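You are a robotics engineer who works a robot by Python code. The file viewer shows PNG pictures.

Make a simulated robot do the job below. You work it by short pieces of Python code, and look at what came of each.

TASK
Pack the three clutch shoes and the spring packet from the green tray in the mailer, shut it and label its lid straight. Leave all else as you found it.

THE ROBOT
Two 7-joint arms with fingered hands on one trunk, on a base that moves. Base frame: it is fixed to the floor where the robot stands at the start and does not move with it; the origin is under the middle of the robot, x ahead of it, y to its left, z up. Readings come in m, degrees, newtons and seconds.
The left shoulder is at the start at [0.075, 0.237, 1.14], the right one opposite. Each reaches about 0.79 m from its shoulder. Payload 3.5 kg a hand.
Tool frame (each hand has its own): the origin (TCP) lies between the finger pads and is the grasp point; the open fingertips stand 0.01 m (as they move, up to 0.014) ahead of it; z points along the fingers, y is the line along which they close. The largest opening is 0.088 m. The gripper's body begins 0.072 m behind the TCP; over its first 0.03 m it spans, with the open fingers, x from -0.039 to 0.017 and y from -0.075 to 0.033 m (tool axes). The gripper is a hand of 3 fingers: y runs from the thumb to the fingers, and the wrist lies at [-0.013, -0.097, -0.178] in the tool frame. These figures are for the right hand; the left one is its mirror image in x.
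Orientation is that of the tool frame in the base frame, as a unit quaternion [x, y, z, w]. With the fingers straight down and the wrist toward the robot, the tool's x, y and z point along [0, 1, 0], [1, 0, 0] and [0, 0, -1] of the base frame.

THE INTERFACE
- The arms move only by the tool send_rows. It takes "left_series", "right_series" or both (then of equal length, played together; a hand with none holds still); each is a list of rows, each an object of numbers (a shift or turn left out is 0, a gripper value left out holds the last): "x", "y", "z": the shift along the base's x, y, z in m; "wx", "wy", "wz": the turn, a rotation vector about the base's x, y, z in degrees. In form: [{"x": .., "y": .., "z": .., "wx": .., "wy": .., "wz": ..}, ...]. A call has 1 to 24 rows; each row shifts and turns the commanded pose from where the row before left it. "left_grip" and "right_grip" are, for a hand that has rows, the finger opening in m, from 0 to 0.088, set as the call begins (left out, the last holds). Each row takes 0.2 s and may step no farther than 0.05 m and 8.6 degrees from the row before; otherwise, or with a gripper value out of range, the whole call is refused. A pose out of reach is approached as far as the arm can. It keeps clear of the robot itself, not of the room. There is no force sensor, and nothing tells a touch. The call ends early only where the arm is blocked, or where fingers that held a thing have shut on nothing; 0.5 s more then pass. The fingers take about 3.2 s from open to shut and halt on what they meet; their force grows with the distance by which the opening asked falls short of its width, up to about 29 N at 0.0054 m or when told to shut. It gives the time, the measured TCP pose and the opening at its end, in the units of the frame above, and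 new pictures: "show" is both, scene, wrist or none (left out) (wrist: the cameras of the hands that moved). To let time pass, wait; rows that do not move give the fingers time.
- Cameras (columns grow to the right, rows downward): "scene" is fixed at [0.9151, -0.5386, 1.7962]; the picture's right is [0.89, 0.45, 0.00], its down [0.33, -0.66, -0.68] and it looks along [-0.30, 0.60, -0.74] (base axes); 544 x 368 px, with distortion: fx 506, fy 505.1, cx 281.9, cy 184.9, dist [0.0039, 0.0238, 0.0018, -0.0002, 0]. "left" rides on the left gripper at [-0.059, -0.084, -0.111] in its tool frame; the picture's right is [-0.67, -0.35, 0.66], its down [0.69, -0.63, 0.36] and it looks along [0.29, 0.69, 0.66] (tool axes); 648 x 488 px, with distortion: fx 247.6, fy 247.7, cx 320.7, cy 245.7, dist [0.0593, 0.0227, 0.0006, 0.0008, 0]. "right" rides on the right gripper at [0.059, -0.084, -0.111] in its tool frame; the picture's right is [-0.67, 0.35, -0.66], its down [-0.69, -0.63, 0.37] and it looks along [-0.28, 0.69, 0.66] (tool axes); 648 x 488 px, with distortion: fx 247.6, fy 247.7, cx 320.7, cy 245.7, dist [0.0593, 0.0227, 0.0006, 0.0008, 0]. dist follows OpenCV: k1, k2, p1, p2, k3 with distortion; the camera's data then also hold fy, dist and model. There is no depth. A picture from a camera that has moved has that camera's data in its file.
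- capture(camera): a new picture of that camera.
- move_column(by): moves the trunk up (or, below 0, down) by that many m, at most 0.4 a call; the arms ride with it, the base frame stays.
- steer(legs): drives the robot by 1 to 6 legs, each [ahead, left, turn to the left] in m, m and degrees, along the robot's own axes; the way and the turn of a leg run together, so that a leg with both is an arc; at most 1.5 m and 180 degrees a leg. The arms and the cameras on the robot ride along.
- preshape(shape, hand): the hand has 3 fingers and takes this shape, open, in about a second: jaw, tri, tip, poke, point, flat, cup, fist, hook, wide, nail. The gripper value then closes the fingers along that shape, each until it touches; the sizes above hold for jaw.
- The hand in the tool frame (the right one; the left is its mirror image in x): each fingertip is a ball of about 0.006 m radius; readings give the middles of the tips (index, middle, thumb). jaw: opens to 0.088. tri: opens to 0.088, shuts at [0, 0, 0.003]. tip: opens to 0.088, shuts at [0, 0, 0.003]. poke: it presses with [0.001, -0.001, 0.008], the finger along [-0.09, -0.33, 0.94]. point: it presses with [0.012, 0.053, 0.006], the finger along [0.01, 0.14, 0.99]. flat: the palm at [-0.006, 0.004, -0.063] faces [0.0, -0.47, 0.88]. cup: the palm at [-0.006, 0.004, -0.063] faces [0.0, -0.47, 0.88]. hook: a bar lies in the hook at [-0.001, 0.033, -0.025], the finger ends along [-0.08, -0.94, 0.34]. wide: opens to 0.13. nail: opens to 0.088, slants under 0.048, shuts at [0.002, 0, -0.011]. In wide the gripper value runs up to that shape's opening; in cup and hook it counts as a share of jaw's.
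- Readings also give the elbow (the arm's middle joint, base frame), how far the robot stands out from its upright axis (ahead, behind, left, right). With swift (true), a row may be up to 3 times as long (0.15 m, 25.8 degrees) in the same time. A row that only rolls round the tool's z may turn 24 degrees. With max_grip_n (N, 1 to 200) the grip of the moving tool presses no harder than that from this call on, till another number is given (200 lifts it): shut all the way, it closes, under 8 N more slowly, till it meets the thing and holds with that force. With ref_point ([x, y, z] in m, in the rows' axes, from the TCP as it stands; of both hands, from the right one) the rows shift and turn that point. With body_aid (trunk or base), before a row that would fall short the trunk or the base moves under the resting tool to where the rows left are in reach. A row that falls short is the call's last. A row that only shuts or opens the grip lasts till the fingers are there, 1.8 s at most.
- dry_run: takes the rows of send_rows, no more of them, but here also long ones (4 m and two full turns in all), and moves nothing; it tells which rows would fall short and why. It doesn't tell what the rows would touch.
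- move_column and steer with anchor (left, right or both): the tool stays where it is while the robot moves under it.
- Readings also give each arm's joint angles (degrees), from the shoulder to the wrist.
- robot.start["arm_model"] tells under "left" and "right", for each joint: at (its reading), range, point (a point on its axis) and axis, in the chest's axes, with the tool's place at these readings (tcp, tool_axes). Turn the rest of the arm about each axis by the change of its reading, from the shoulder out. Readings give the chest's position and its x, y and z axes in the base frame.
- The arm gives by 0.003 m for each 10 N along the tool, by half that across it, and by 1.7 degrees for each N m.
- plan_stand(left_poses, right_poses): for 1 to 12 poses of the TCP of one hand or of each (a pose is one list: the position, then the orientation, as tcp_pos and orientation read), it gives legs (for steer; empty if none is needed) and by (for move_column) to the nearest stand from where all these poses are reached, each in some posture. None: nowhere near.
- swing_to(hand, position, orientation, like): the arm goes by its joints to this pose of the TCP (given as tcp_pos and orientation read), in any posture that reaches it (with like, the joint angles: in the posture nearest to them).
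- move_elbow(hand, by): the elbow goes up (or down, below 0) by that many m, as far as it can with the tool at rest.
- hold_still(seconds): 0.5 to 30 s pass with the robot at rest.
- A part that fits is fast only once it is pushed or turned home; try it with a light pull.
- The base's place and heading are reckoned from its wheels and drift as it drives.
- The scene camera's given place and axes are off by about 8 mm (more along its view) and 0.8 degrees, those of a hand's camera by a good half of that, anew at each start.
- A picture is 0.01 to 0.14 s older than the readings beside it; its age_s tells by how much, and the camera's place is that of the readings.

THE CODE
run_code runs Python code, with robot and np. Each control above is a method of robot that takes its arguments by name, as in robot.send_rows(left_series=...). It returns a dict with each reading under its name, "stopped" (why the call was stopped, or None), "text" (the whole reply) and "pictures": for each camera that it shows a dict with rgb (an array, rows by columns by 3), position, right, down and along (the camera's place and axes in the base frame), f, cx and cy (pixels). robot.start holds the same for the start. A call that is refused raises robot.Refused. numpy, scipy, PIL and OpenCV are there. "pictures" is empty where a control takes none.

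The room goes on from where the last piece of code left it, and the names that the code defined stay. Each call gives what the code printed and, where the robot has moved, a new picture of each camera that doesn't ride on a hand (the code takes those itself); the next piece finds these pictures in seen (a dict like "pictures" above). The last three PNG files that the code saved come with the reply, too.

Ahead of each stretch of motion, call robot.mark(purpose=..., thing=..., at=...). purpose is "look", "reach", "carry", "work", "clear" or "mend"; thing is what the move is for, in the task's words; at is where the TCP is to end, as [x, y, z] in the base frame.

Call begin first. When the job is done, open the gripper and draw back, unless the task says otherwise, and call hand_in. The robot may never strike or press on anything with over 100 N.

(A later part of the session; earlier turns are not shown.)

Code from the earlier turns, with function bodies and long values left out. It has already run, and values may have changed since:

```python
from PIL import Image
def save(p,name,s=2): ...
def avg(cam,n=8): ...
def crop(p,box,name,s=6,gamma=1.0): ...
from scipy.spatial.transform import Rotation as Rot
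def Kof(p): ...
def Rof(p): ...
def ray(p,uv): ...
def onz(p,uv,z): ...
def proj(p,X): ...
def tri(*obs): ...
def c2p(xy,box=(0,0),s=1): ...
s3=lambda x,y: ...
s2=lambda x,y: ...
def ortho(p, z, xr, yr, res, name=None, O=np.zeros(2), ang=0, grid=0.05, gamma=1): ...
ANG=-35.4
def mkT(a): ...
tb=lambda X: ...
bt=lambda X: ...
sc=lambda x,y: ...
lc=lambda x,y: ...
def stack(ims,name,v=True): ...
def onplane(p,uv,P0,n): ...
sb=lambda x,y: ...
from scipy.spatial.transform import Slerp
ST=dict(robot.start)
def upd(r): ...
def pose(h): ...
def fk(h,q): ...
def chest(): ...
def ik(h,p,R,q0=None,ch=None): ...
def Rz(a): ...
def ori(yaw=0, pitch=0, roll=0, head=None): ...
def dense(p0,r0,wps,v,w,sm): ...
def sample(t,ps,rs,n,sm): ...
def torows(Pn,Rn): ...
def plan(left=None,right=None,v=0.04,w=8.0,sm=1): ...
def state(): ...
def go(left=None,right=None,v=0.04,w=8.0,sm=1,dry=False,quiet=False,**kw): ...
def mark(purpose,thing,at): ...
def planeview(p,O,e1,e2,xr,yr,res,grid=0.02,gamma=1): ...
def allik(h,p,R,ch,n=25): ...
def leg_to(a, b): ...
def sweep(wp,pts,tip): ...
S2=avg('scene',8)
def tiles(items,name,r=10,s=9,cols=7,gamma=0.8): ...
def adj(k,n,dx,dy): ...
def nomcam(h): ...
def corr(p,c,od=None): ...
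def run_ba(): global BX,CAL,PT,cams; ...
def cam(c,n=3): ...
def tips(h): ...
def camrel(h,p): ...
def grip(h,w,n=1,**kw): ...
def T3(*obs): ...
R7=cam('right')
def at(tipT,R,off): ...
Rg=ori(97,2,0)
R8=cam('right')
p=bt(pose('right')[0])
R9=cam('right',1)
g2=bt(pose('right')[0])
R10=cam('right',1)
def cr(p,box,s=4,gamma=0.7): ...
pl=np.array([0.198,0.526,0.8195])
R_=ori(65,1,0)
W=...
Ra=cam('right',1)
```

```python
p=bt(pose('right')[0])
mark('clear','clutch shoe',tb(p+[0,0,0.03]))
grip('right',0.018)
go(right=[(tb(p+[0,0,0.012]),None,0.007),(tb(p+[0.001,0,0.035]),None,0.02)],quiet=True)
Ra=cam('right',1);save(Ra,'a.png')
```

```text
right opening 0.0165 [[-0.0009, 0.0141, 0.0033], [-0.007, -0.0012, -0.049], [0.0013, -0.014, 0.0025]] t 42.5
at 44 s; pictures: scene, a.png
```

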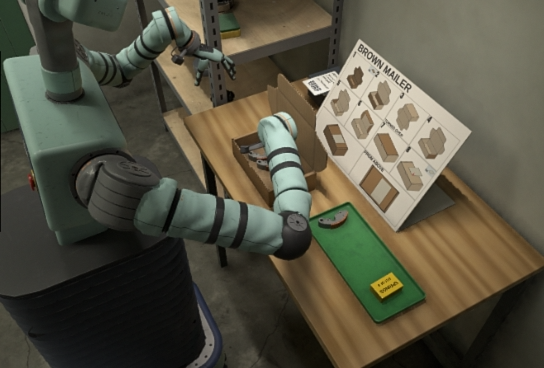

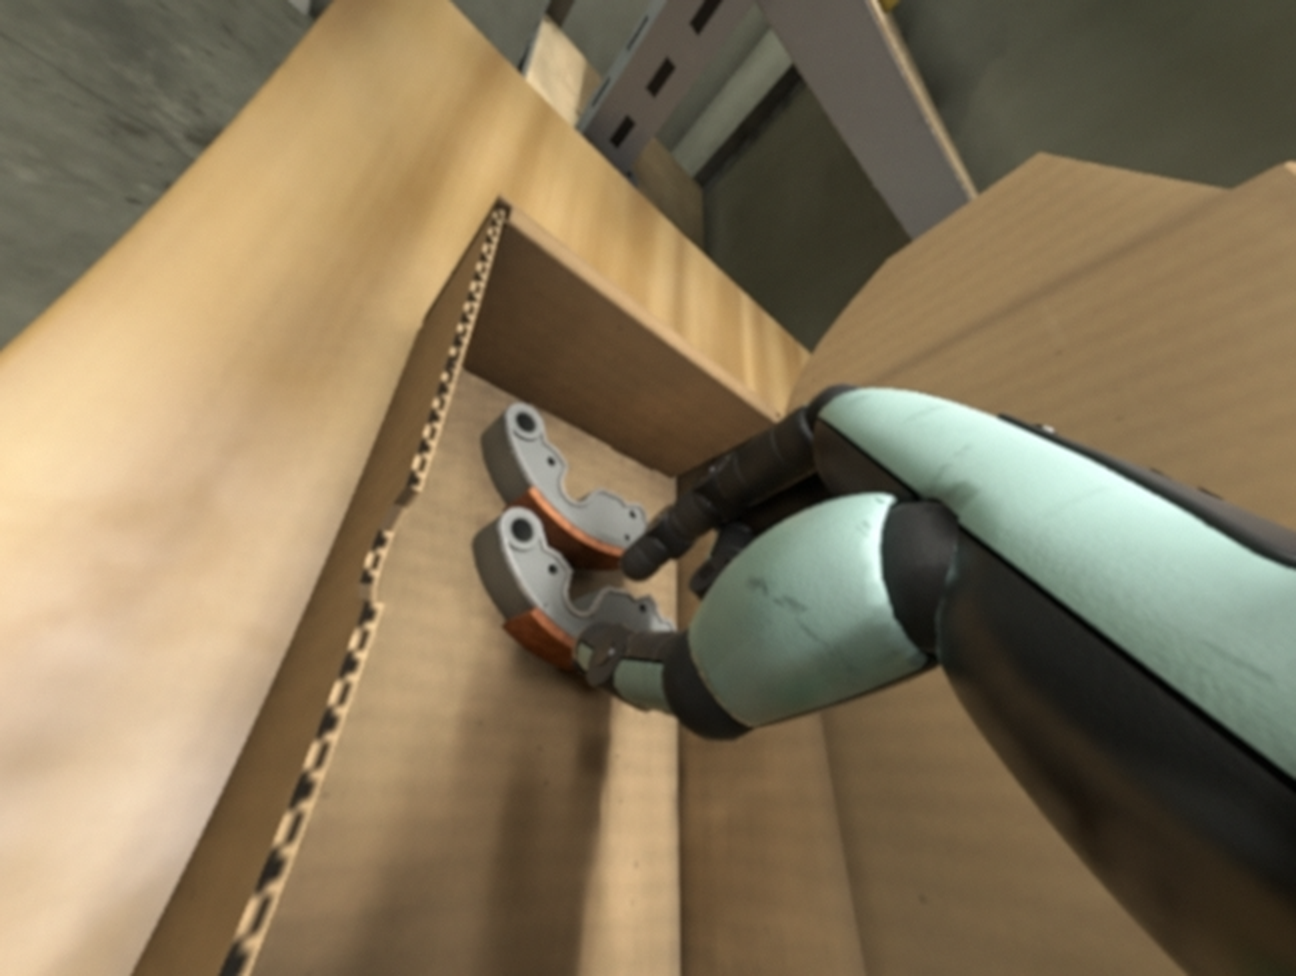

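```python
R11=Ra
p=bt(pose('right')[0]);g=np.array([0.4455,0.5705,0.8182]);Rg=ori(80,1,0)
mark('reach','clutch shoe',tb(g))
go(right=[(tb([0.215,0.525,0.89]),None,0.03),(tb([0.38,0.528,0.89]),ori(75,1,0)),(tb(g+[0,0,0.035]),Rg,0.03),(tb(g+[0,0,0.02]),Rg,0.012)],sm=2,right_grip=0.03)
Ra=cam('right',1);print(tips('right'))
ortho(Ra,0.8228,(0.39,0.52),(0.52,0.64),0.0002,'b.png',ang=ANG,grid=0.01)
```

```text
left tcp(t) [-0.0461  0.4866  0.9587] y [0.184 0.983 0.003] z [-0.003  0.003 -1.   ] open 0.0877 q [31.7, 43.3, -3.7, 137.6, 94.7, -136.6, 86.0] elb [-0.245  0.262  0.94 ]
right tcp(t) [0.4456 0.5717 0.8373] y [-0.984  0.179  0.024] z [-0.023  0.008 -1.   ] open 0.0303 q [50.5, 63.2, -44.7, 85.4, 127.5, -74.9, -40.9] elb [0.654 0.296 1.049]
[[0.4247 0.575  0.8348]
 [0.4508 0.5778 0.8767]
 [0.467  0.5673 0.8349]]
at 47 s; pictures: scene, b.png
```

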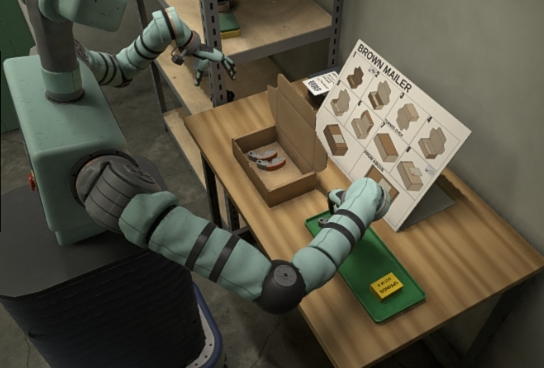

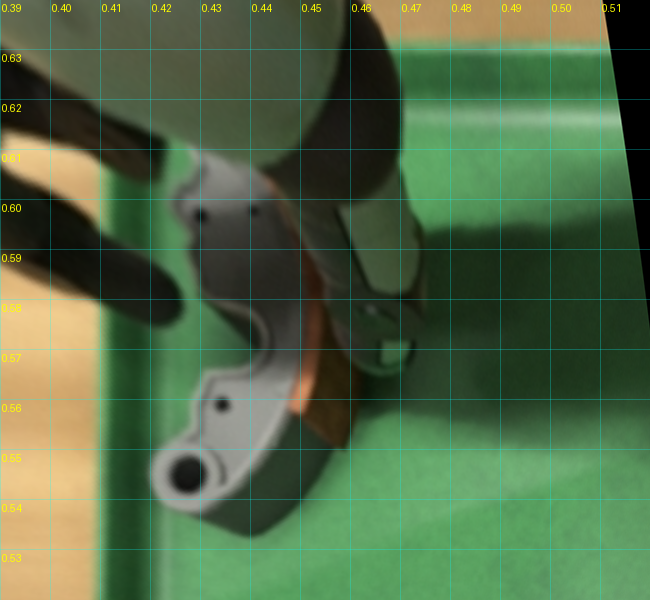

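```python
g=np.array([0.446,0.5695,0.8182])
go(right=[(tb(g),Rg)],v=0.008,quiet=True)
grip('right',0.0);R9=cam('right',1);g3=bt(pose('right')[0])
mark('carry','clutch shoe',tb([0.232,0.53,0.819]))
go(right=[(tb(g3+[0,0,0.012]),None,0.008),(tb(g3+[-0.003,-0.005,0.04]),None,0.02)])
print(ST['right_opening'],ST['right_fingertips'])
R10=cam('right',1)
stack([cr(R9,(230,190,400,390)),cr(R10,(230,190,400,390))],'a.png',False)
stack([ortho(R9,0.8225,(0.39,0.50),(0.52,0.64),0.0002,ang=ANG,grid=0.01),ortho(R11,0.8235,(0.10,0.25),(0.47,0.59),0.0002,ang=ANG,grid=0.01)],'b.png',False);print(g3)
```

```text
right opening 0.005 [[0.0014, 0.0062, 0.0039], [-0.0072, -0.003, -0.0455], [0.0006, -0.013, 0.003]] t 49.6
left tcp(t) [-0.0461  0.4869  0.9586] y [0.184 0.983 0.003] z [-0.003  0.003 -1.   ] open 0.0877 q [31.7, 43.3, -3.7, 137.6, 94.7, -136.6, 86.0] elb [-0.245  0.262  0.94 ]
right tcp(t) [0.4441 0.5645 0.8578] y [-0.984  0.177  0.013] z [-0.012  0.003 -1.   ] open 0.0067 q [51.4, 65.6, -44.3, 89.2, 128.2, -75.9, -37.2] elb [0.659 0.294 1.058]
0.0067 [[0.0023, 0.0073, 0.0036], [-0.0078, -0.0014, -0.0487], [-0.0013, -0.0111, 0.0019]]
[0.4464 0.5694 0.818 ]
at 51 s; pictures: scene, a.png, b.png
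```

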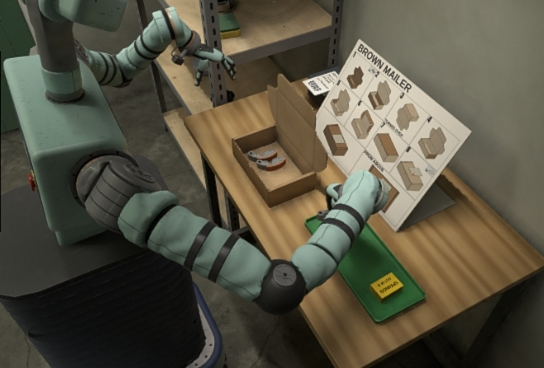

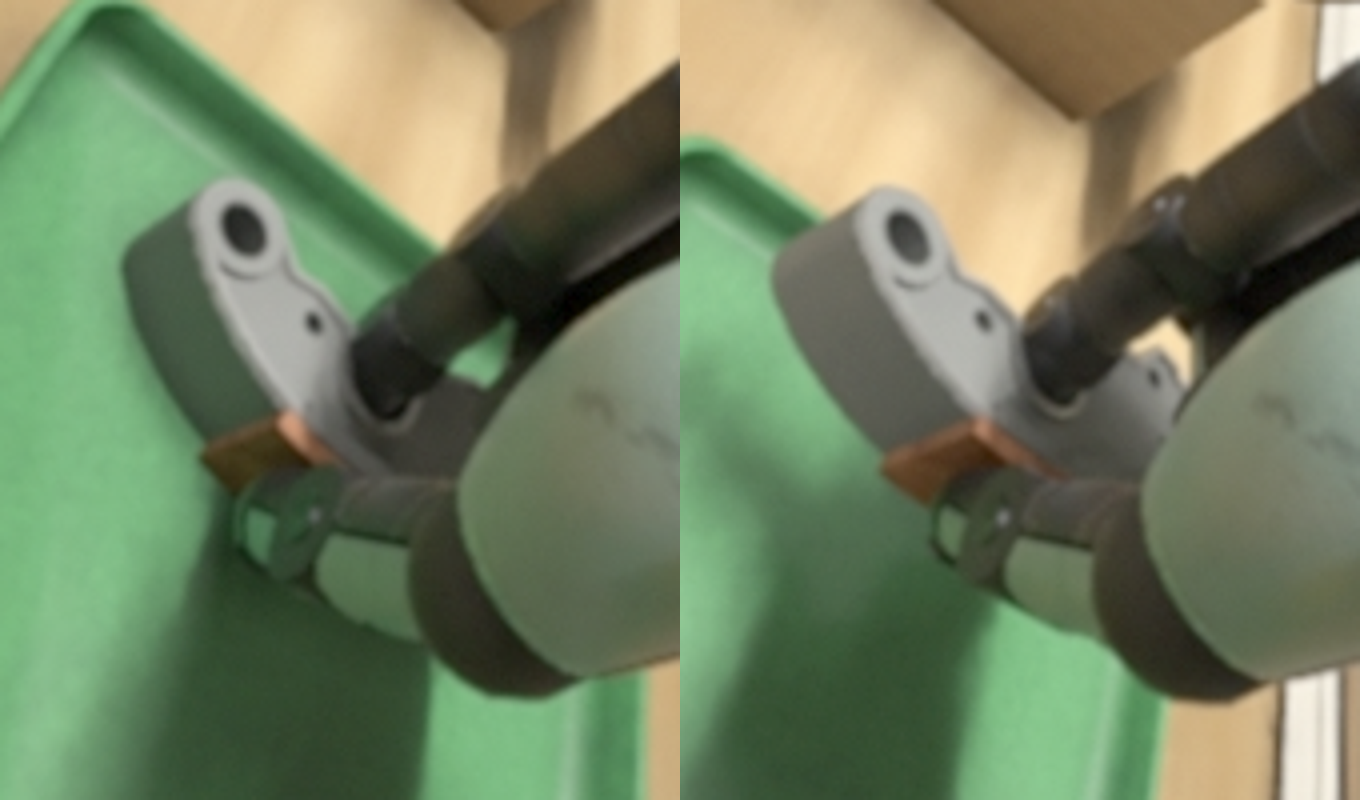

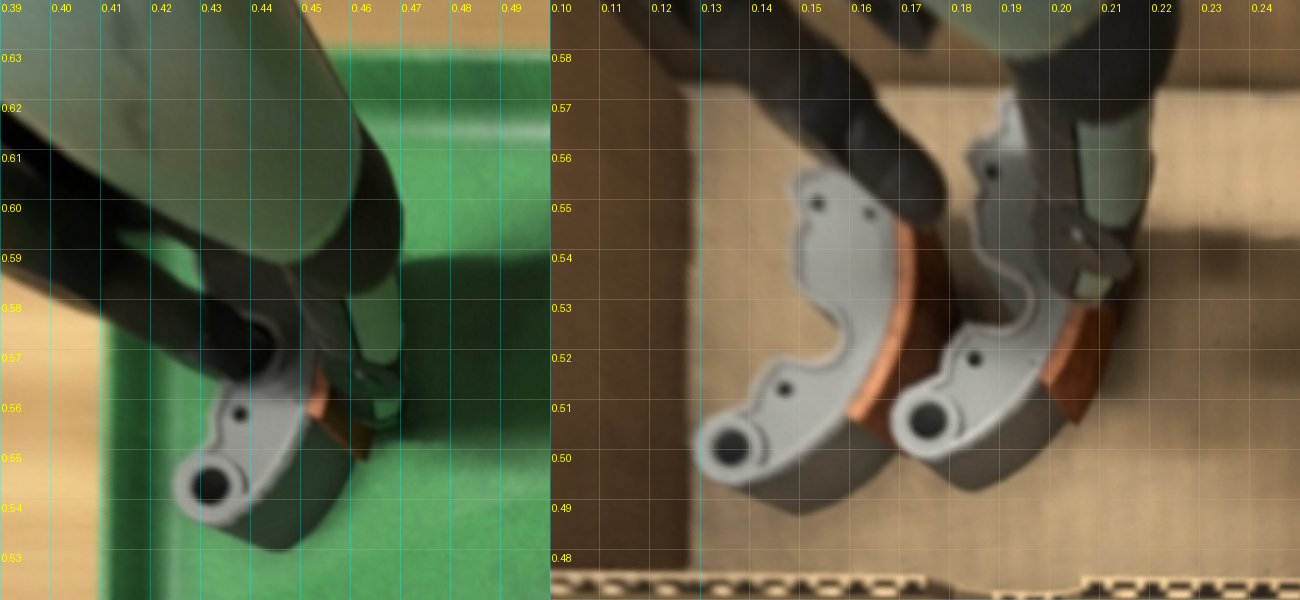

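```python
pl=np.array([0.2325,0.529,0.8195]);R_=ori(67,1,0)
mark('carry','clutch shoe',tb(pl))
W=[(tb([0.42,0.545,0.898]),ori(76,1,0),0.03),(tb([0.37,0.526,0.902]),ori(70,1,0)),(tb([0.25,0.527,0.90]),R_),(tb(pl+[0.002,0,0.04]),R_,0.025),(tb(pl+[0,0,0.008]),R_,0.018),(tb(pl),R_,0.006)]
go(right=W,sm=2);print(ST['right_opening'],ST['right_fingertips'])
Ra=cam('right',1);save(Ra,'a.png')
p=bt(pose('right')[0])
if ST['right_opening']>0.003 and not ST['stopped']:
    mark('clear','clutch shoe',tb(p+[0,0,0.035]))
    grip('right',0.018)
    go(right=[(tb(p+[0,0,0.012]),None,0.007),(tb(p+[0.001,0,0.035]),None,0.02)],quiet=True)
    R12=cam('right',1);ortho(R12,0.8235,(0.09,0.32),(0.46,0.60),0.0002,'b.png',ang=ANG,grid=0.01)
```

```text
left tcp(t) [-0.0467  0.4867  0.9585] y [0.184 0.983 0.003] z [-0.003  0.003 -1.   ] open 0.0877 q [31.7, 43.3, -3.7, 137.6, 94.8, -136.6, 86.0] elb [-0.245  0.262  0.94 ]
right tcp(t) [0.2313 0.5292 0.8198] y [-0.923  0.385  0.02 ] z [-0.02   0.003 -1.   ] open 0.0062 q [58.8, 45.7, -59.6, 103.9, 83.6, -60.1, 12.6] elb [0.577 0.353 1.011]
0.0062 [[0.0014, 0.0064, 0.004], [-0.0078, -0.0014, -0.0487], [0.0022, -0.011, 0.0016]]
right opening 0.0182 [[-0.0006, 0.0158, 0.0043], [-0.0064, -0.0027, -0.0435], [0.0017, -0.0161, 0.0025]] t 55.3
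at 57 s; pictures: scene, a.png, b.png
```

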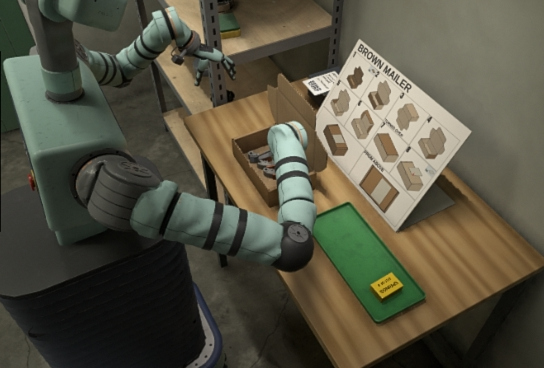

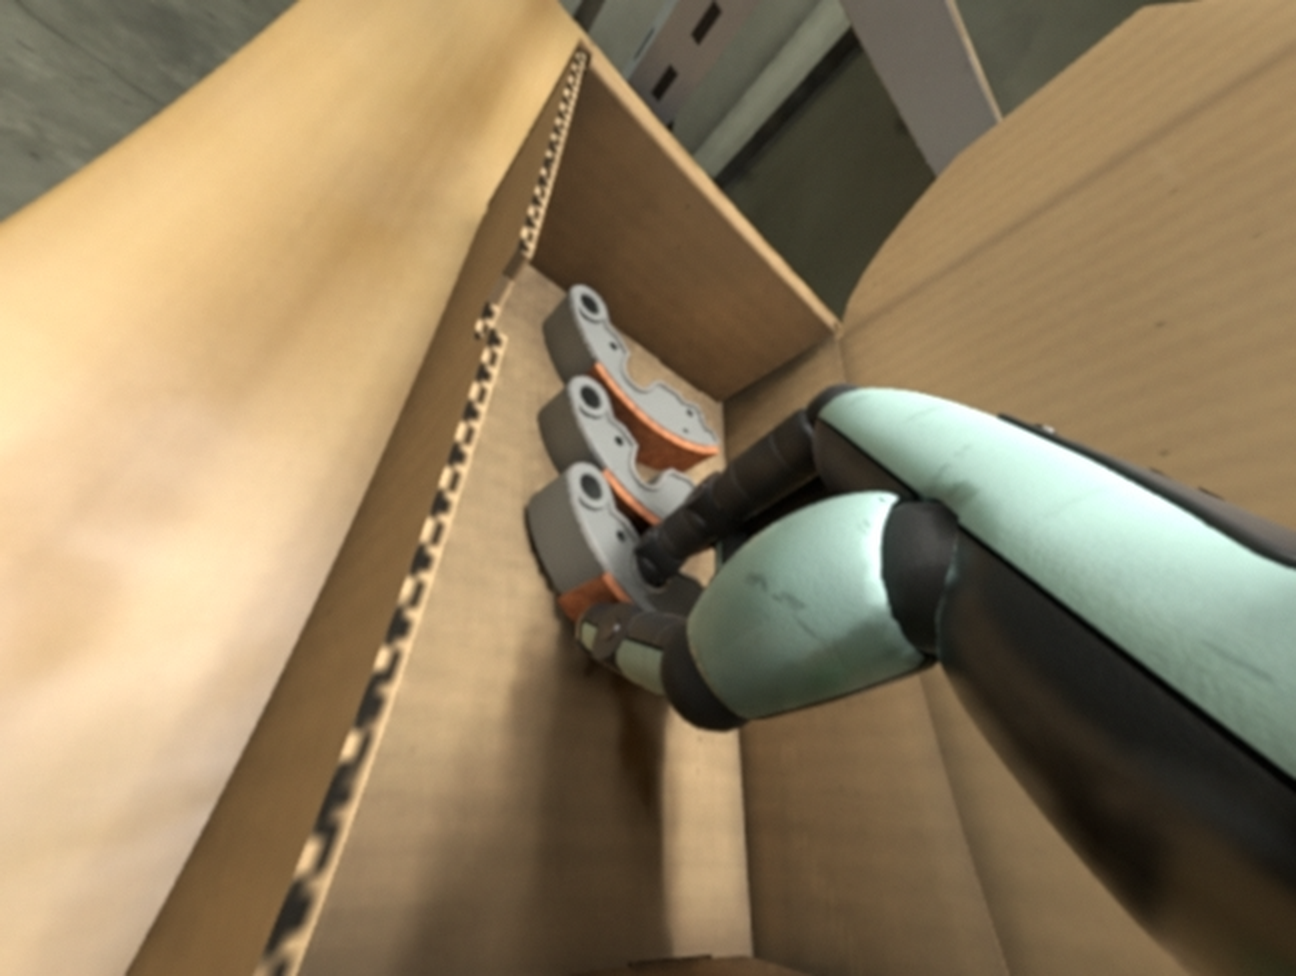

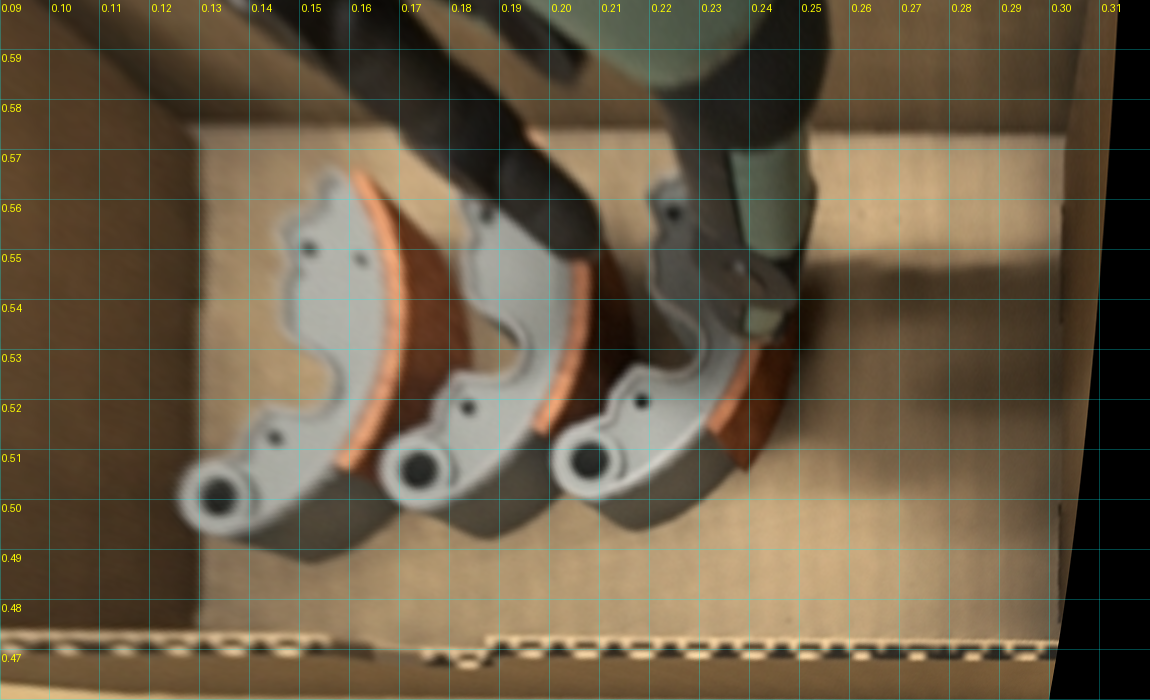

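```python
g=np.array([0.649,0.5735,0.8195]);Rg=ori(3,0,0)
mark('reach','spring packet',tb(g))
W=[(tb([0.25,0.527,0.892]),None,0.03),(tb([0.40,0.52,0.90]),ori(42,0,0)),(tb(g+[-0.01,-0.002,0.05]),Rg),(tb(g+[0,0,0.02]),Rg,0.016)]
go(right=W,dry=True)
go(right=W,sm=2,right_grip=0.08)
Ra=cam('right',1);print(tips('right'))
ortho(Ra,0.8251,(0.59,0.72),(0.51,0.64),0.0002,'b.png',ang=ANG,grid=0.01)
```

```text
15 rows; every row is in reach
right fingertips at the last pose, as now bent (base frame): [[0.869, 0.105, 0.837], [0.865, 0.086, 0.881], [0.853, 0.079, 0.838]]
left tcp(t) [-0.0457  0.4867  0.9588] y [0.184 0.983 0.003] z [-0.003  0.003 -1.   ] open 0.0877 q [31.7, 43.2, -3.7, 137.5, 94.7, -136.6, 85.9] elb [-0.243  0.266  0.943]
right tcp(t) [0.6486 0.5743 0.8397] y [-0.057  0.998  0.   ] z [ 0.  0. -1.] open 0.0775 q [38.2, 87.1, -47.9, 93.6, 84.5, -39.7, 31.7] elb [0.713 0.21  1.119]
[[0.6464 0.6204 0.8369]
 [0.6558 0.5723 0.8789]
 [0.6511 0.5281 0.8381]]
at 61 s; pictures: scene, b.png
```

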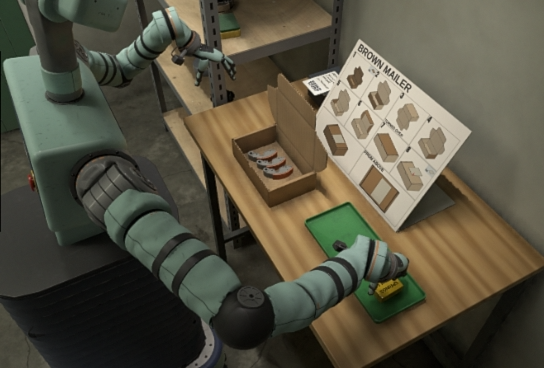

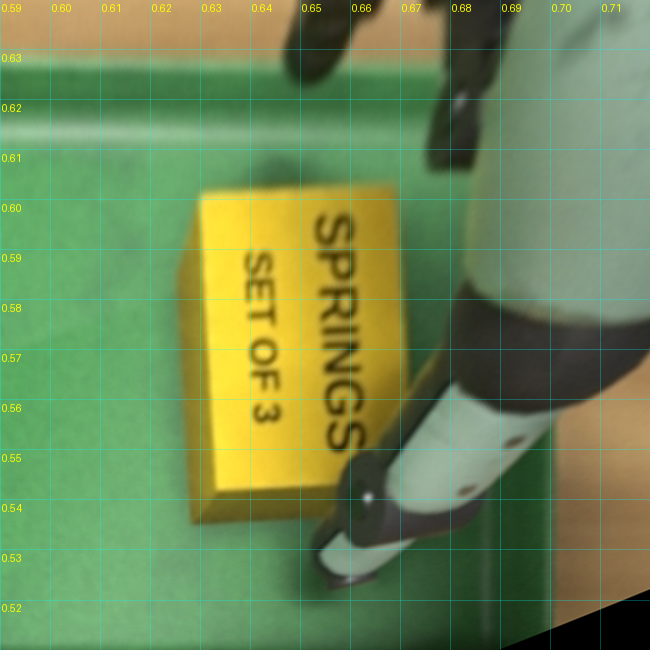

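```python
g=np.array([0.6508,0.5725,0.8195])
go(right=[(tb(g),Rg)],v=0.008,quiet=True)
grip('right',0.0,max_grip_n=10);R9=cam('right',1);g4=bt(pose('right')[0])
pl=np.array([0.268,0.528,0.8205]);R_=ori(0,0,0)
mark('carry','spring packet',tb(pl))
go(right=[(tb(g4+[0,0,0.012]),None,0.008),(tb(g4+[-0.006,-0.003,0.04]),None,0.02)])
print(ST['right_opening'],ST['right_fingertips'])
R10=cam('right',1)
stack([cr(R9,(230,190,400,420)),cr(R10,(230,190,400,420))],'a.png',False)
W=[(tb([0.58,0.56,0.90]),None,0.035),(tb([0.40,0.522,0.905]),R_),(tb([0.285,0.526,0.90]),R_),(tb(pl+[0.001,0,0.045]),R_,0.025),(tb(pl+[0,0,0.008]),R_,0.018),(tb(pl),R_,0.006)]
go(right=W,dry=True)
```

```text
right opening 0.0544 [[0.0, 0.0332, 0.0031], [-0.0078, -0.003, -0.0454], [0.0, -0.0344, 0.0027]] t 63.6
left tcp(t) [-0.0458  0.4867  0.9587] y [0.184 0.983 0.003] z [-0.003  0.003 -1.   ] open 0.0877 q [31.7, 43.2, -3.7, 137.5, 94.7, -136.6, 85.9] elb [-0.243  0.266  0.943]
right tcp(t) [0.6439 0.5697 0.8607] y [-0.046  0.999 -0.002] z [-0.001 -0.003 -1.   ] open 0.0537 q [38.7, 90.1, -46.9, 96.9, 85.6, -41.7, 34.5] elb [0.715 0.204 1.138]
0.0537 [[0.0, 0.0332, 0.0031], [-0.007, -0.0017, -0.0495], [0.0, -0.0344, 0.0027]]
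16 rows; every row is in reach
right fingertips at the last pose, as now bent (base frame): [[0.543, 0.301, 0.817], [0.529, 0.269, 0.869], [0.505, 0.247, 0.817]]
at 65 s; pictures: scene, a.png
```

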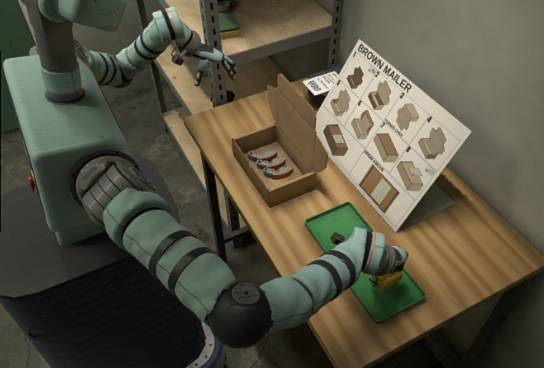

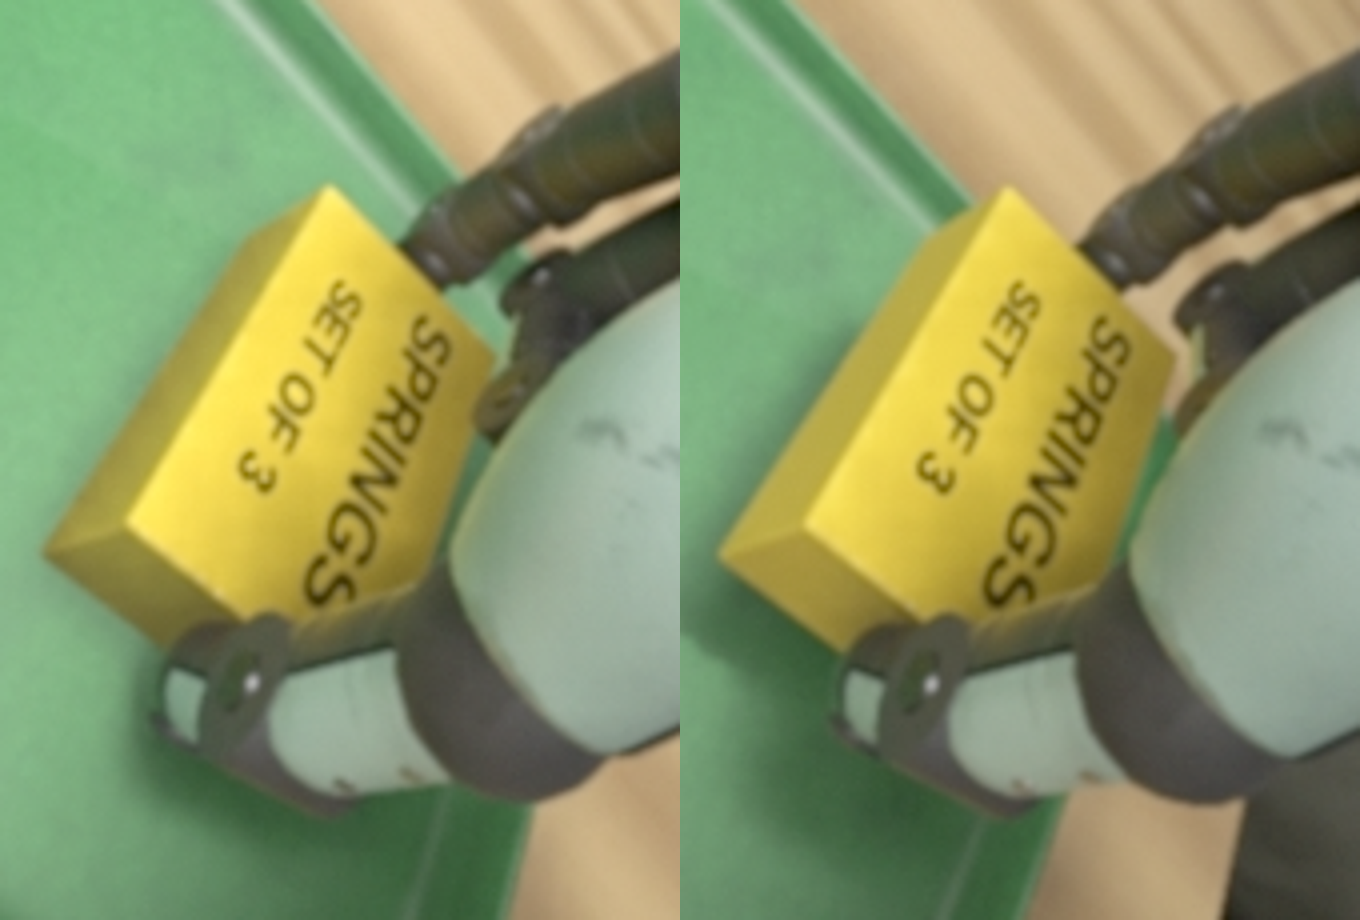

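```python
go(right=W,sm=2);print(ST['right_opening'],ST['right_fingertips'])
Ra=cam('right',1);save(Ra,'a.png');ortho(Ra,0.826,(0.09,0.32),(0.46,0.60),0.0002,'b.png',ang=ANG,grid=0.01)
```

```text
left tcp(t) [-0.0468  0.4868  0.9585] y [0.184 0.983 0.003] z [-0.003  0.003 -1.   ] open 0.0877 q [31.8, 43.4, -3.7, 137.6, 94.9, -136.6, 86.1] elb [-0.245  0.268  0.944]
right tcp(t) [0.268  0.5285 0.8201] y [-0.002  1.     0.   ] z [ 0.  0. -1.] open 0.0537 q [60.5, 42.8, -66.8, 116.8, 58.8, -103.7, 115.1] elb [0.562 0.36  1.007]
0.0537 [[0.0, 0.0332, 0.0031], [-0.007, -0.0017, -0.0495], [0.0, -0.0344, 0.0027]]
at 69 s; pictures: scene, a.png, b.png
```

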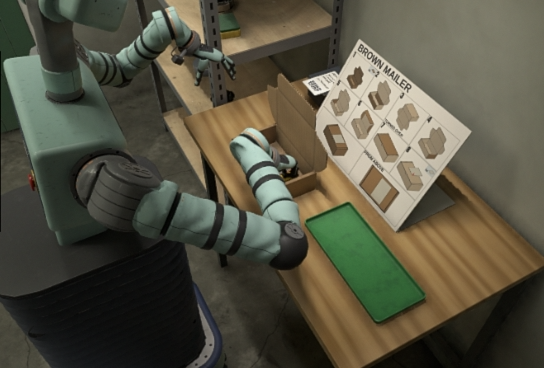

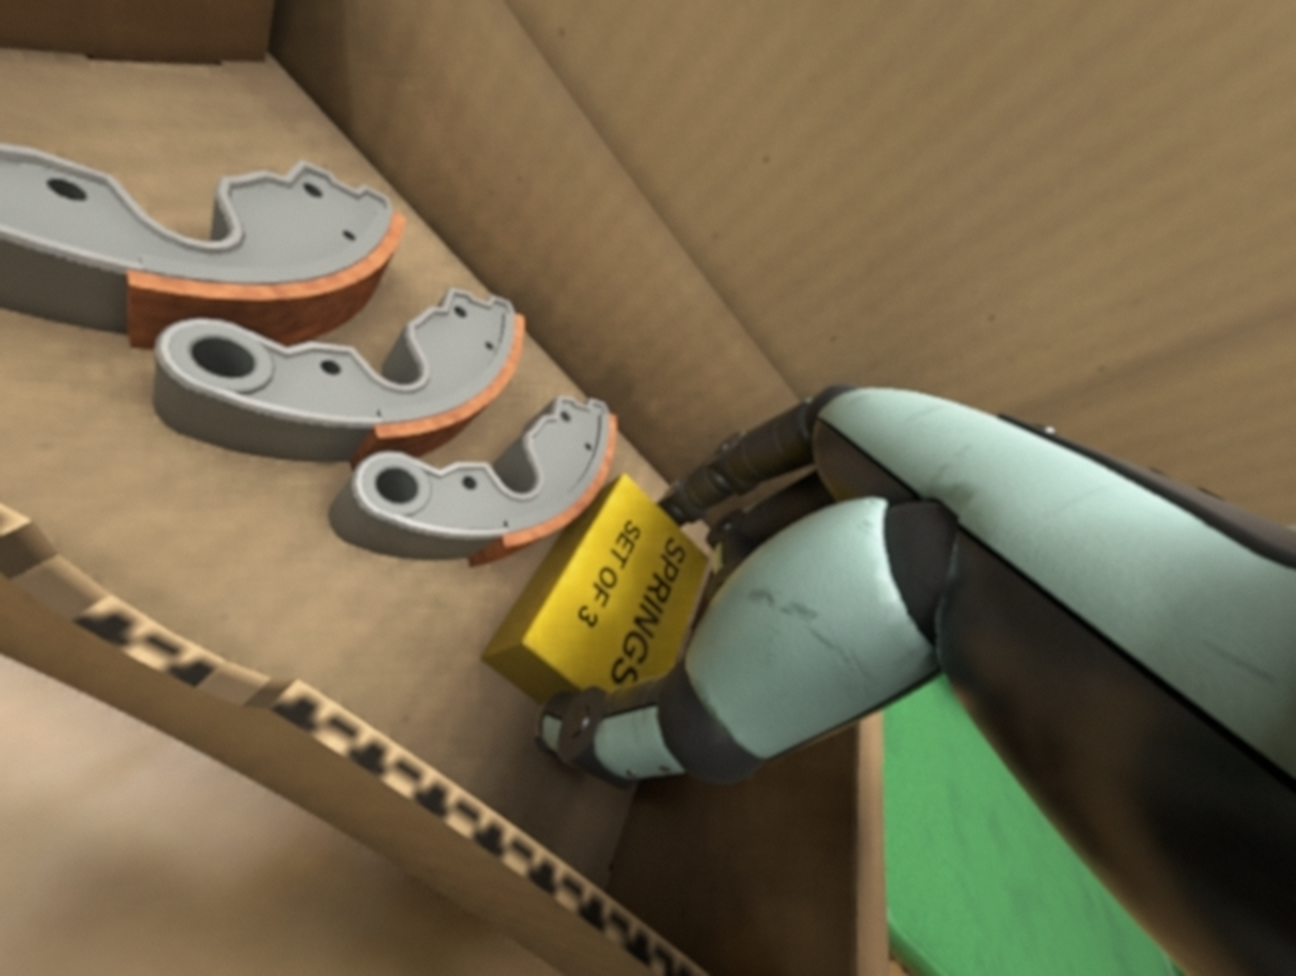

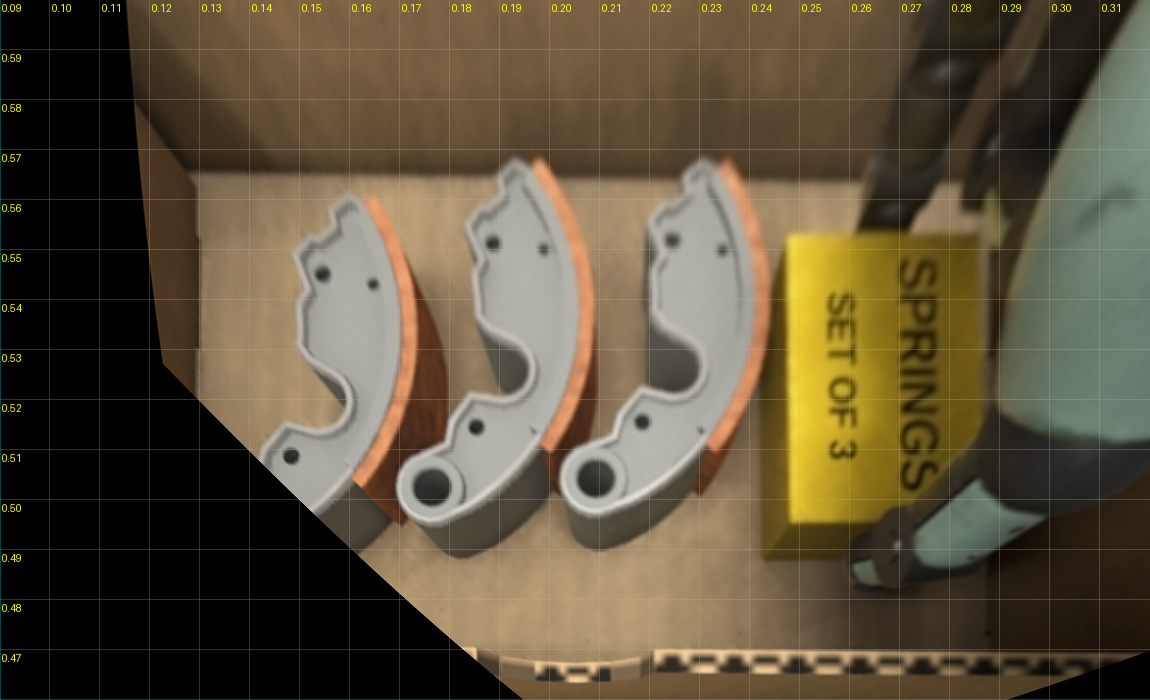

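```python
R13=Ra
od=np.r_[0.0014,-0.0014,0,0,0,-0.001,0.18,-0.06,0]
S2c=corr(S2,CAL['S'],od)
ims=[planeview(p,(0,0.591,0),(1,0,0),(0,0,1),(0.03,0.38),(0.84,1.07),0.0005,gamma=0.7,grid=0.02) for p in (S2c,cams['R1'],cams['L2'],R11)]
o=Image.new('RGB',(1400,920))
for i,m in enumerate(ims): o.paste(m,((i%2)*700,(i//2)*460))
o.save('a.png')
print('right flap top outer',T3((R7,(1060,268)),(cams['R1'],(911,180)),(cams['R2'],(868,290))))
print('tuck crease right',T3((R7,(1135,168)),(cams['R1'],(917,112)),(cams['R2'],(917,208))))
print('tuck crease left',T3((R7,(1043,122)),(cams['R2'],(903,127)),(R11,(1288,163))))
print('left flap top outer',T3((cams['L2'],(650,210)),(R11,(1042,153))))
print('hinge left',T3((cams['L2'],(838,268)),(R11,(783,418))))
print('hinge',onplane(R13,s2(505,0),(0,0.590,0),(0,1,0)),onplane(R13,s2(800,397),(0,0.590,0),(0,1,0)))
crop(cams['L2'],(245,110,355,220),'b.png',9,0.5)
```

```text
right flap top outer (array([0.3542, 0.5948, 0.967 ]), [0.001, 0.0006, 0.0009])
tuck crease right (array([0.298 , 0.5942, 0.9941]), [0.0015, 0.0019, 0.0013])
tuck crease left (array([0.1115, 0.5965, 0.9928]), [0.0011, 0.0014, 0.0013])
left flap top outer (array([0.0568, 0.5986, 0.9666]), [0.0004, 0.0004])
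hinge left (array([0.1069, 0.5942, 0.8662]), [0.0001, 0.0001])
hinge [0.1532 0.59   0.865 ] [0.2688 0.59   0.8645]
at 69 s; pictures: a.png, b.png
```

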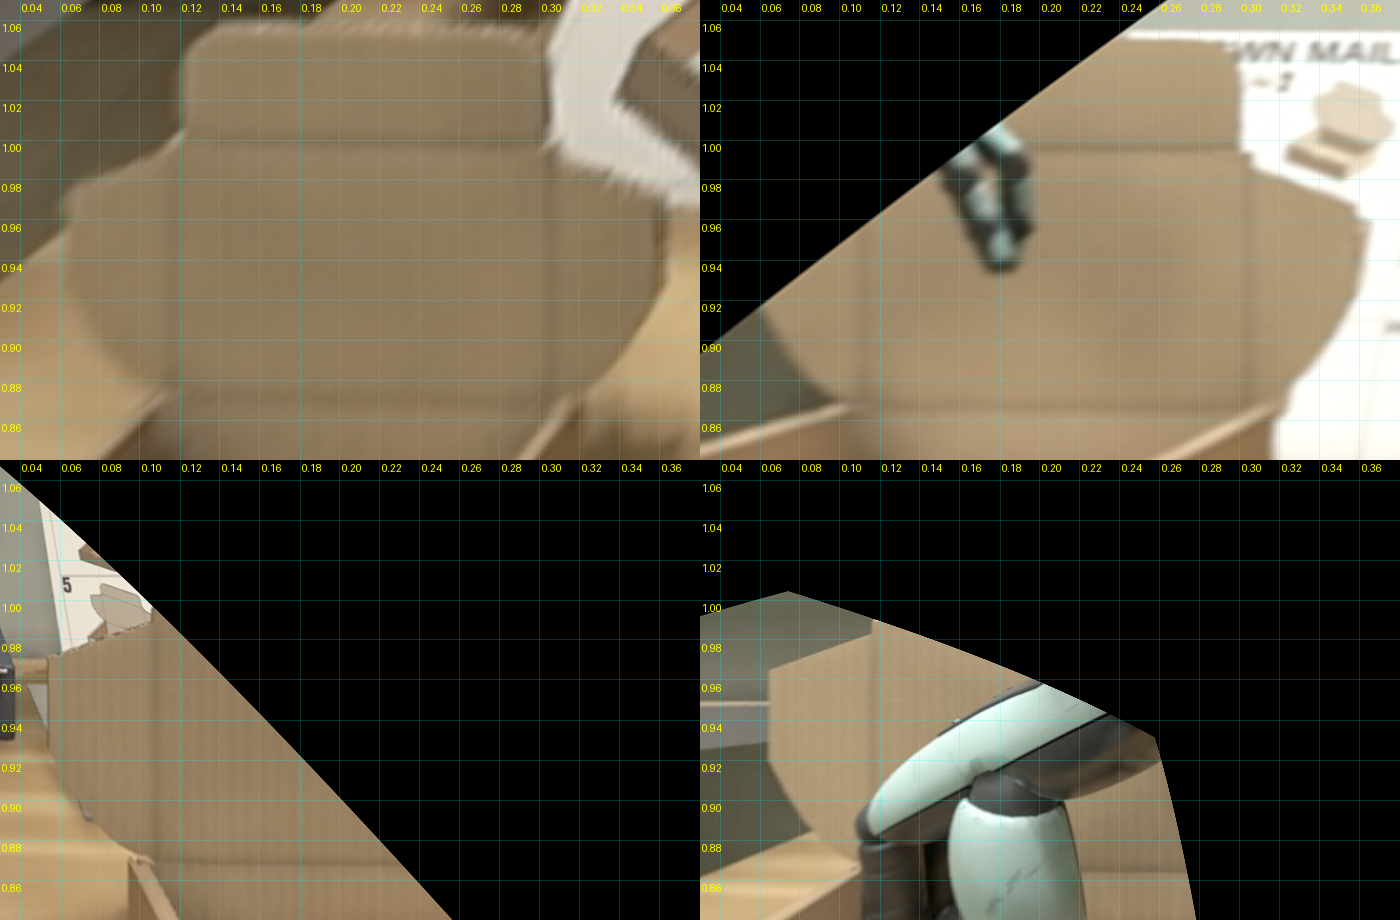

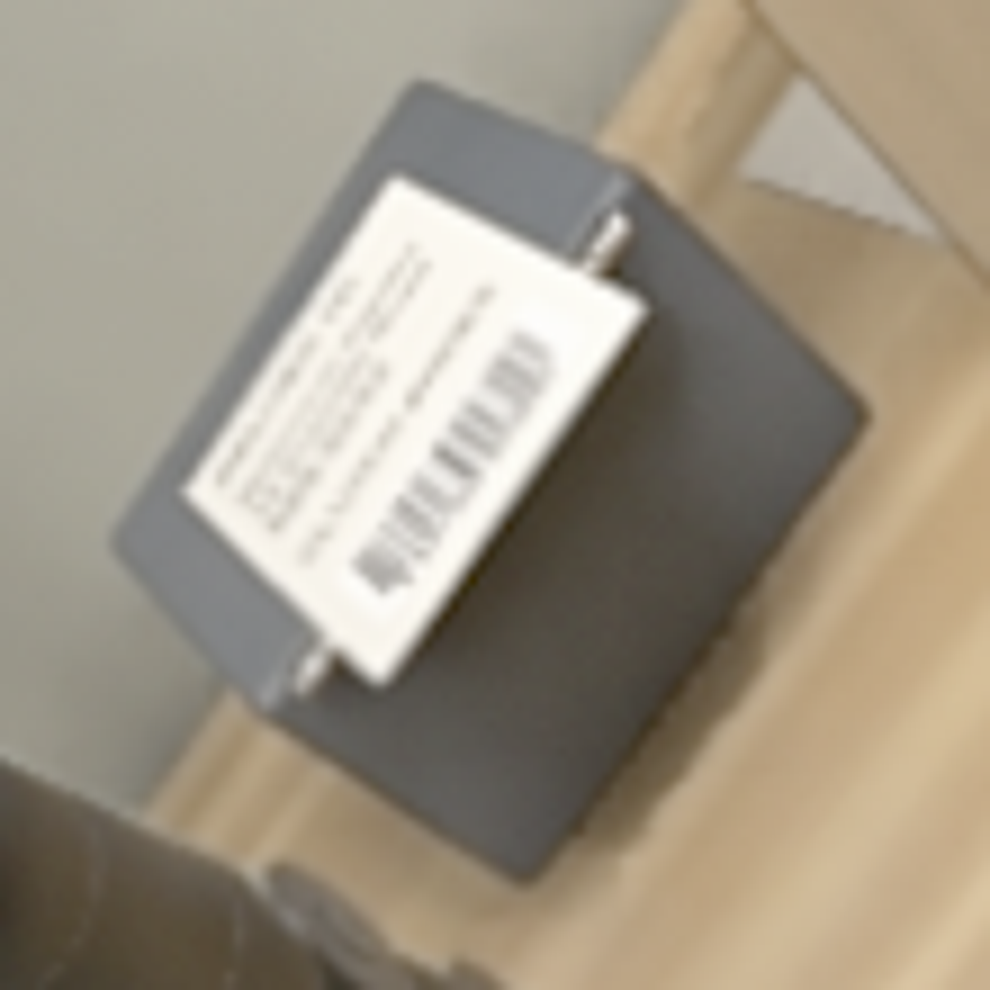

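```python
U=tb([1,0,0]);V=tb([0,1,0]);Z=np.array([0,0,1.])
def Ru(a): return Rot.from_rotvec(U*np.radians(a))
def chain(h,W,show=True):
    q=np.array(ST[h+'_joint angles']);p0,r0=pose(h)
    for w in W:
        r1=w[1] if w[1] is not None else r0
        n=int(max(np.linalg.norm(w[0]-p0)/0.04,np.degrees((r1*r0.inv()).magnitude())/8))+1
        for t in np.linspace(0,1,n+1)[1:]:
            q,e,pts=ik(h,p0+(w[0]-p0)*t,Slerp([0,1],Rot.concatenate([r0,r1]))(t),q)
        if show: print(bt(w[0]).round(3),q.round(),'err %.1f'%e,'elb',bt(pts[3]).round(2),'wr',bt(pts[5]).round(3))
        p0,r0=w[0],r1
    return q
def tuckpose(beta,gam,u=0.25,r=0.044,lag=0,cz=(0.5955,0.993)):
    R=Ru(beta-lag)*ori(0,0,gam);b=np.radians(beta)
    return at([u,cz[0]-r*np.sin(b),cz[1]+r*np.cos(b)],R,[0,0,0.003]),R
PO={'right':np.array([0.012,0.052,0.0]),'left':np.array([-0.012,0.052,0.0])}
for gam in (25,45,60):
    print('gam',gam,bt(ori(0,0,gam).apply([0,0,1])))
    W=[(tb([0.268,0.526,0.90]),ori(0)),(tb([0.27,0.55,1.07]),ori(0,0,gam))]+[tuckpose(b,gam) for b in (0,30,60,90)]
    Rf=ori(70,30)
    W+=[(at(x,Rf,PO['right']),Rf) for x in [(0.38,0.55,1.0),(0.345,0.61,0.94),(0.28,0.55,0.94),(0.30,0.52,0.885)]]
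    chain('right',W);go(right=W,dry=True)
Rf=ori(-70,30);W=[(at(x,Rf,PO['left']),Rf) for x in [(0.02,0.6,0.96),(0.066,0.61,0.94),(0.13,0.55,0.94),(0.11,0.52,0.885)]]
chain('left',W);go(left=W,dry=True)
```

```text
gam 25 [-0.4226  0.     -0.9063]
[0.268 0.526 0.9  ] [  69.   46.  -62.  122.   75. -113.  120.] err 0.0 elb [0.56 0.38 1.05] wr [0.281 0.429 1.078]
[0.27 0.55 1.07] [ 74.  57. -39. 121.  94. -97. 111.] err 0.0 elb [0.61 0.37 1.11] wr [0.357 0.453 1.226]
[0.251 0.596 1.04 ] [ 73.  50. -41. 111.  86. -93. 104.] err 0.0 elb [0.58 0.38 1.09] wr [0.338 0.499 1.196]
[0.251 0.572 1.033] [ 57.  50. -41. 131.  42. -85. 107.] err 0.0 elb [0.6  0.34 1.02] wr [0.338 0.41  1.12 ]
[0.251 0.555 1.016] [ 42.  48. -52. 133. -18. -67. 112.] err 0.0 elb [0.61 0.29 0.97] wr [0.338 0.372 1.01 ]
[0.251 0.549 0.993] [ 38.  45. -63. 114. -74. -70. 144.] err 0.0 elb [0.6  0.28 0.94] wr [0.338 0.393 0.896]
[0.426 0.546 0.974] [  99.   95. -111.  125.  -90.   -5.  171.] err 69.2 elb [0.69 0.24 1.22] wr [0.529 0.427 1.082]
[0.391 0.606 0.914] [  88.   79. -103.  110.  -90.   -8.  171.] err 64.3 elb [0.66 0.3  1.18] wr [0.503 0.487 1.026]
[0.326 0.546 0.914] [  87.   77. -102.  118.  -90.   -7.  171.] err 34.3 elb [0.66 0.31 1.18] wr [0.466 0.459 1.025]
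[0.346 0.516 0.859] [  88.   76. -115.  117.  -90.  -20.  171.] err 31.8 elb [0.66 0.31 1.17] wr [0.487 0.433 0.972]
36 rows; every row is in reach
right fingertips at the last pose, as now bent (base frame): [[0.564, 0.243, 0.873], [0.601, 0.201, 0.901], [0.597, 0.195, 0.84]]
gam 45 [-0.7071 -0.     -0.7071]
[0.268 0.526 0.9  ] [  69.   46.  -62.  122.   75. -113.  120.] err 0.0 elb [0.56 0.38 1.05] wr [0.281 0.429 1.078]
[0.27 0.55 1.07] [ 59.  59. -28. 123.  86. -76. 105.] err 0.0 elb [0.63 0.33 1.07] wr [0.405 0.453 1.187]
[0.252 0.596 1.039] [ 59.  51. -32. 113.  81. -72.  98.] err 0.0 elb [0.6  0.35 1.04] wr [0.387 0.499 1.156]
[0.252 0.572 1.033] [ 40.  46. -27. 127.  41. -55.  88.] err 0.0 elb [0.61 0.29 0.96] wr [0.387 0.43  1.086]
[0.252 0.556 1.016] [ 22.  34. -24. 125.  -0. -19.  68.] err 0.0 elb [0.57 0.21 0.89] wr [0.387 0.406 0.991]
[0.252 0.549 0.993] [ 15.  18. -17. 107. -24.  31.  36.] err 0.0 elb [0.5  0.17 0.84] wr [0.387 0.433 0.896]
[0.426 0.546 0.974] [ 51.  86. -51. 102. -37.  48.  88.] err 0.0 elb [0.7  0.24 1.13] wr [0.593 0.499 1.08 ]
[0.391 0.606 0.914] [ 57.  69. -57.  86. -44.  49.  86.] err 0.0 elb [0.66 0.3  1.08] wr [0.558 0.559 1.02 ]
[0.326 0.546 0.914] [ 57.  73. -62. 107. -45.  28. 101.] err 0.0 elb [0.67 0.29 1.09] wr [0.493 0.499 1.02 ]
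[0.346 0.516 0.859] [ 45.  72. -57. 107. -43.  28.  90.] err 0.0 elb [0.68 0.26 1.06] wr [0.513 0.469 0.965]
36 rows; every row is in reach
right fingertips at the last pose, as now bent (base frame): [[0.564, 0.244, 0.873], [0.602, 0.201, 0.9], [0.597, 0.196, 0.839]]
gam 60 [-0.866 -0.    -0.5  ]
[0.268 0.526 0.9  ] [  69.   46.  -62.  122.   75. -113.  120.] err 0.0 elb [0.56 0.38 1.05] wr [0.281 0.429 1.078]
[0.27 0.55 1.07] [ 48.  58. -23. 124.  81. -59. 100.] err 0.0 elb [0.64 0.3  1.03] wr [0.43  0.453 1.148]
[0.253 0.596 1.038] [ 50.  50. -28. 113.  78. -56.  92.] err 0.0 elb [0.61 0.32 1.01] wr [0.413 0.499 1.116]
[0.253 0.573 1.032] [ 34.  44. -23. 121.  50. -34.  72.] err 0.0 elb [0.6  0.27 0.94] wr [0.413 0.45  1.051]
[0.253 0.556 1.016] [ 26.  41. -27. 116.  26.   4.  45.] err 0.0 elb [0.6  0.23 0.91] wr [0.413 0.44  0.971]
[0.253 0.55  0.993] [ 27.  37. -32.  99.   1.  45.  23.] err 0.0 elb [0.58 0.24 0.9 ] wr [0.413 0.472 0.896]
[0.426 0.546 0.974] [ 63.  89. -66. 102. -27.  46.  80.] err 0.0 elb [0.7  0.24 1.16] wr [0.593 0.499 1.08 ]
[0.391 0.606 0.914] [ 65.  72. -70.  87. -31.  46.  78.] err 0.0 elb [0.66 0.31 1.11] wr [0.558 0.559 1.02 ]
[0.326 0.546 0.914] [ 65.  75. -73. 107. -29.  25.  90.] err 0.0 elb [0.67 0.3  1.12] wr [0.493 0.499 1.02 ]
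[0.346 0.516 0.859] [ 52.  75. -68. 107. -27.  25.  79.] err 0.0 elb [0.68 0.27 1.08] wr [0.513 0.469 0.965]
37 rows; every row is in reach
right fingertips at the last pose, as now bent (base frame): [[0.564, 0.243, 0.873], [0.602, 0.201, 0.9], [0.597, 0.196, 0.839]]
[-0.026  0.596  0.934] [  38.   20.   20.   91.  115. -116.  -16.] err 0.0 elb [-0.15  0.3   0.9 ] wr [-0.193  0.549  1.04 ]
[0.02  0.606 0.914] [  39.   14.   18.   90.  107. -113.  -19.] err 0.0 elb [-0.11  0.3   0.89] wr [-0.147  0.559  1.02 ]
[0.084 0.546 0.914] [  30.    6.   11.  108.  100. -111.  -11.] err 0.0 elb [-0.08  0.26  0.86] wr [-0.083  0.499  1.02 ]
[0.064 0.516 0.859] [  21.    4.   13.  109.  101. -111.  -20.] err 0.0 elb [-0.07  0.21  0.84] wr [-0.103  0.469  0.965]
15 rows; every row is in reach
left fingertips at the last pose, as now bent (base frame): [[0.392, 0.367, 0.882], [0.397, 0.38, 0.881], [0.31, 0.395, 0.833]]
at 69 s; pictures: scene
```

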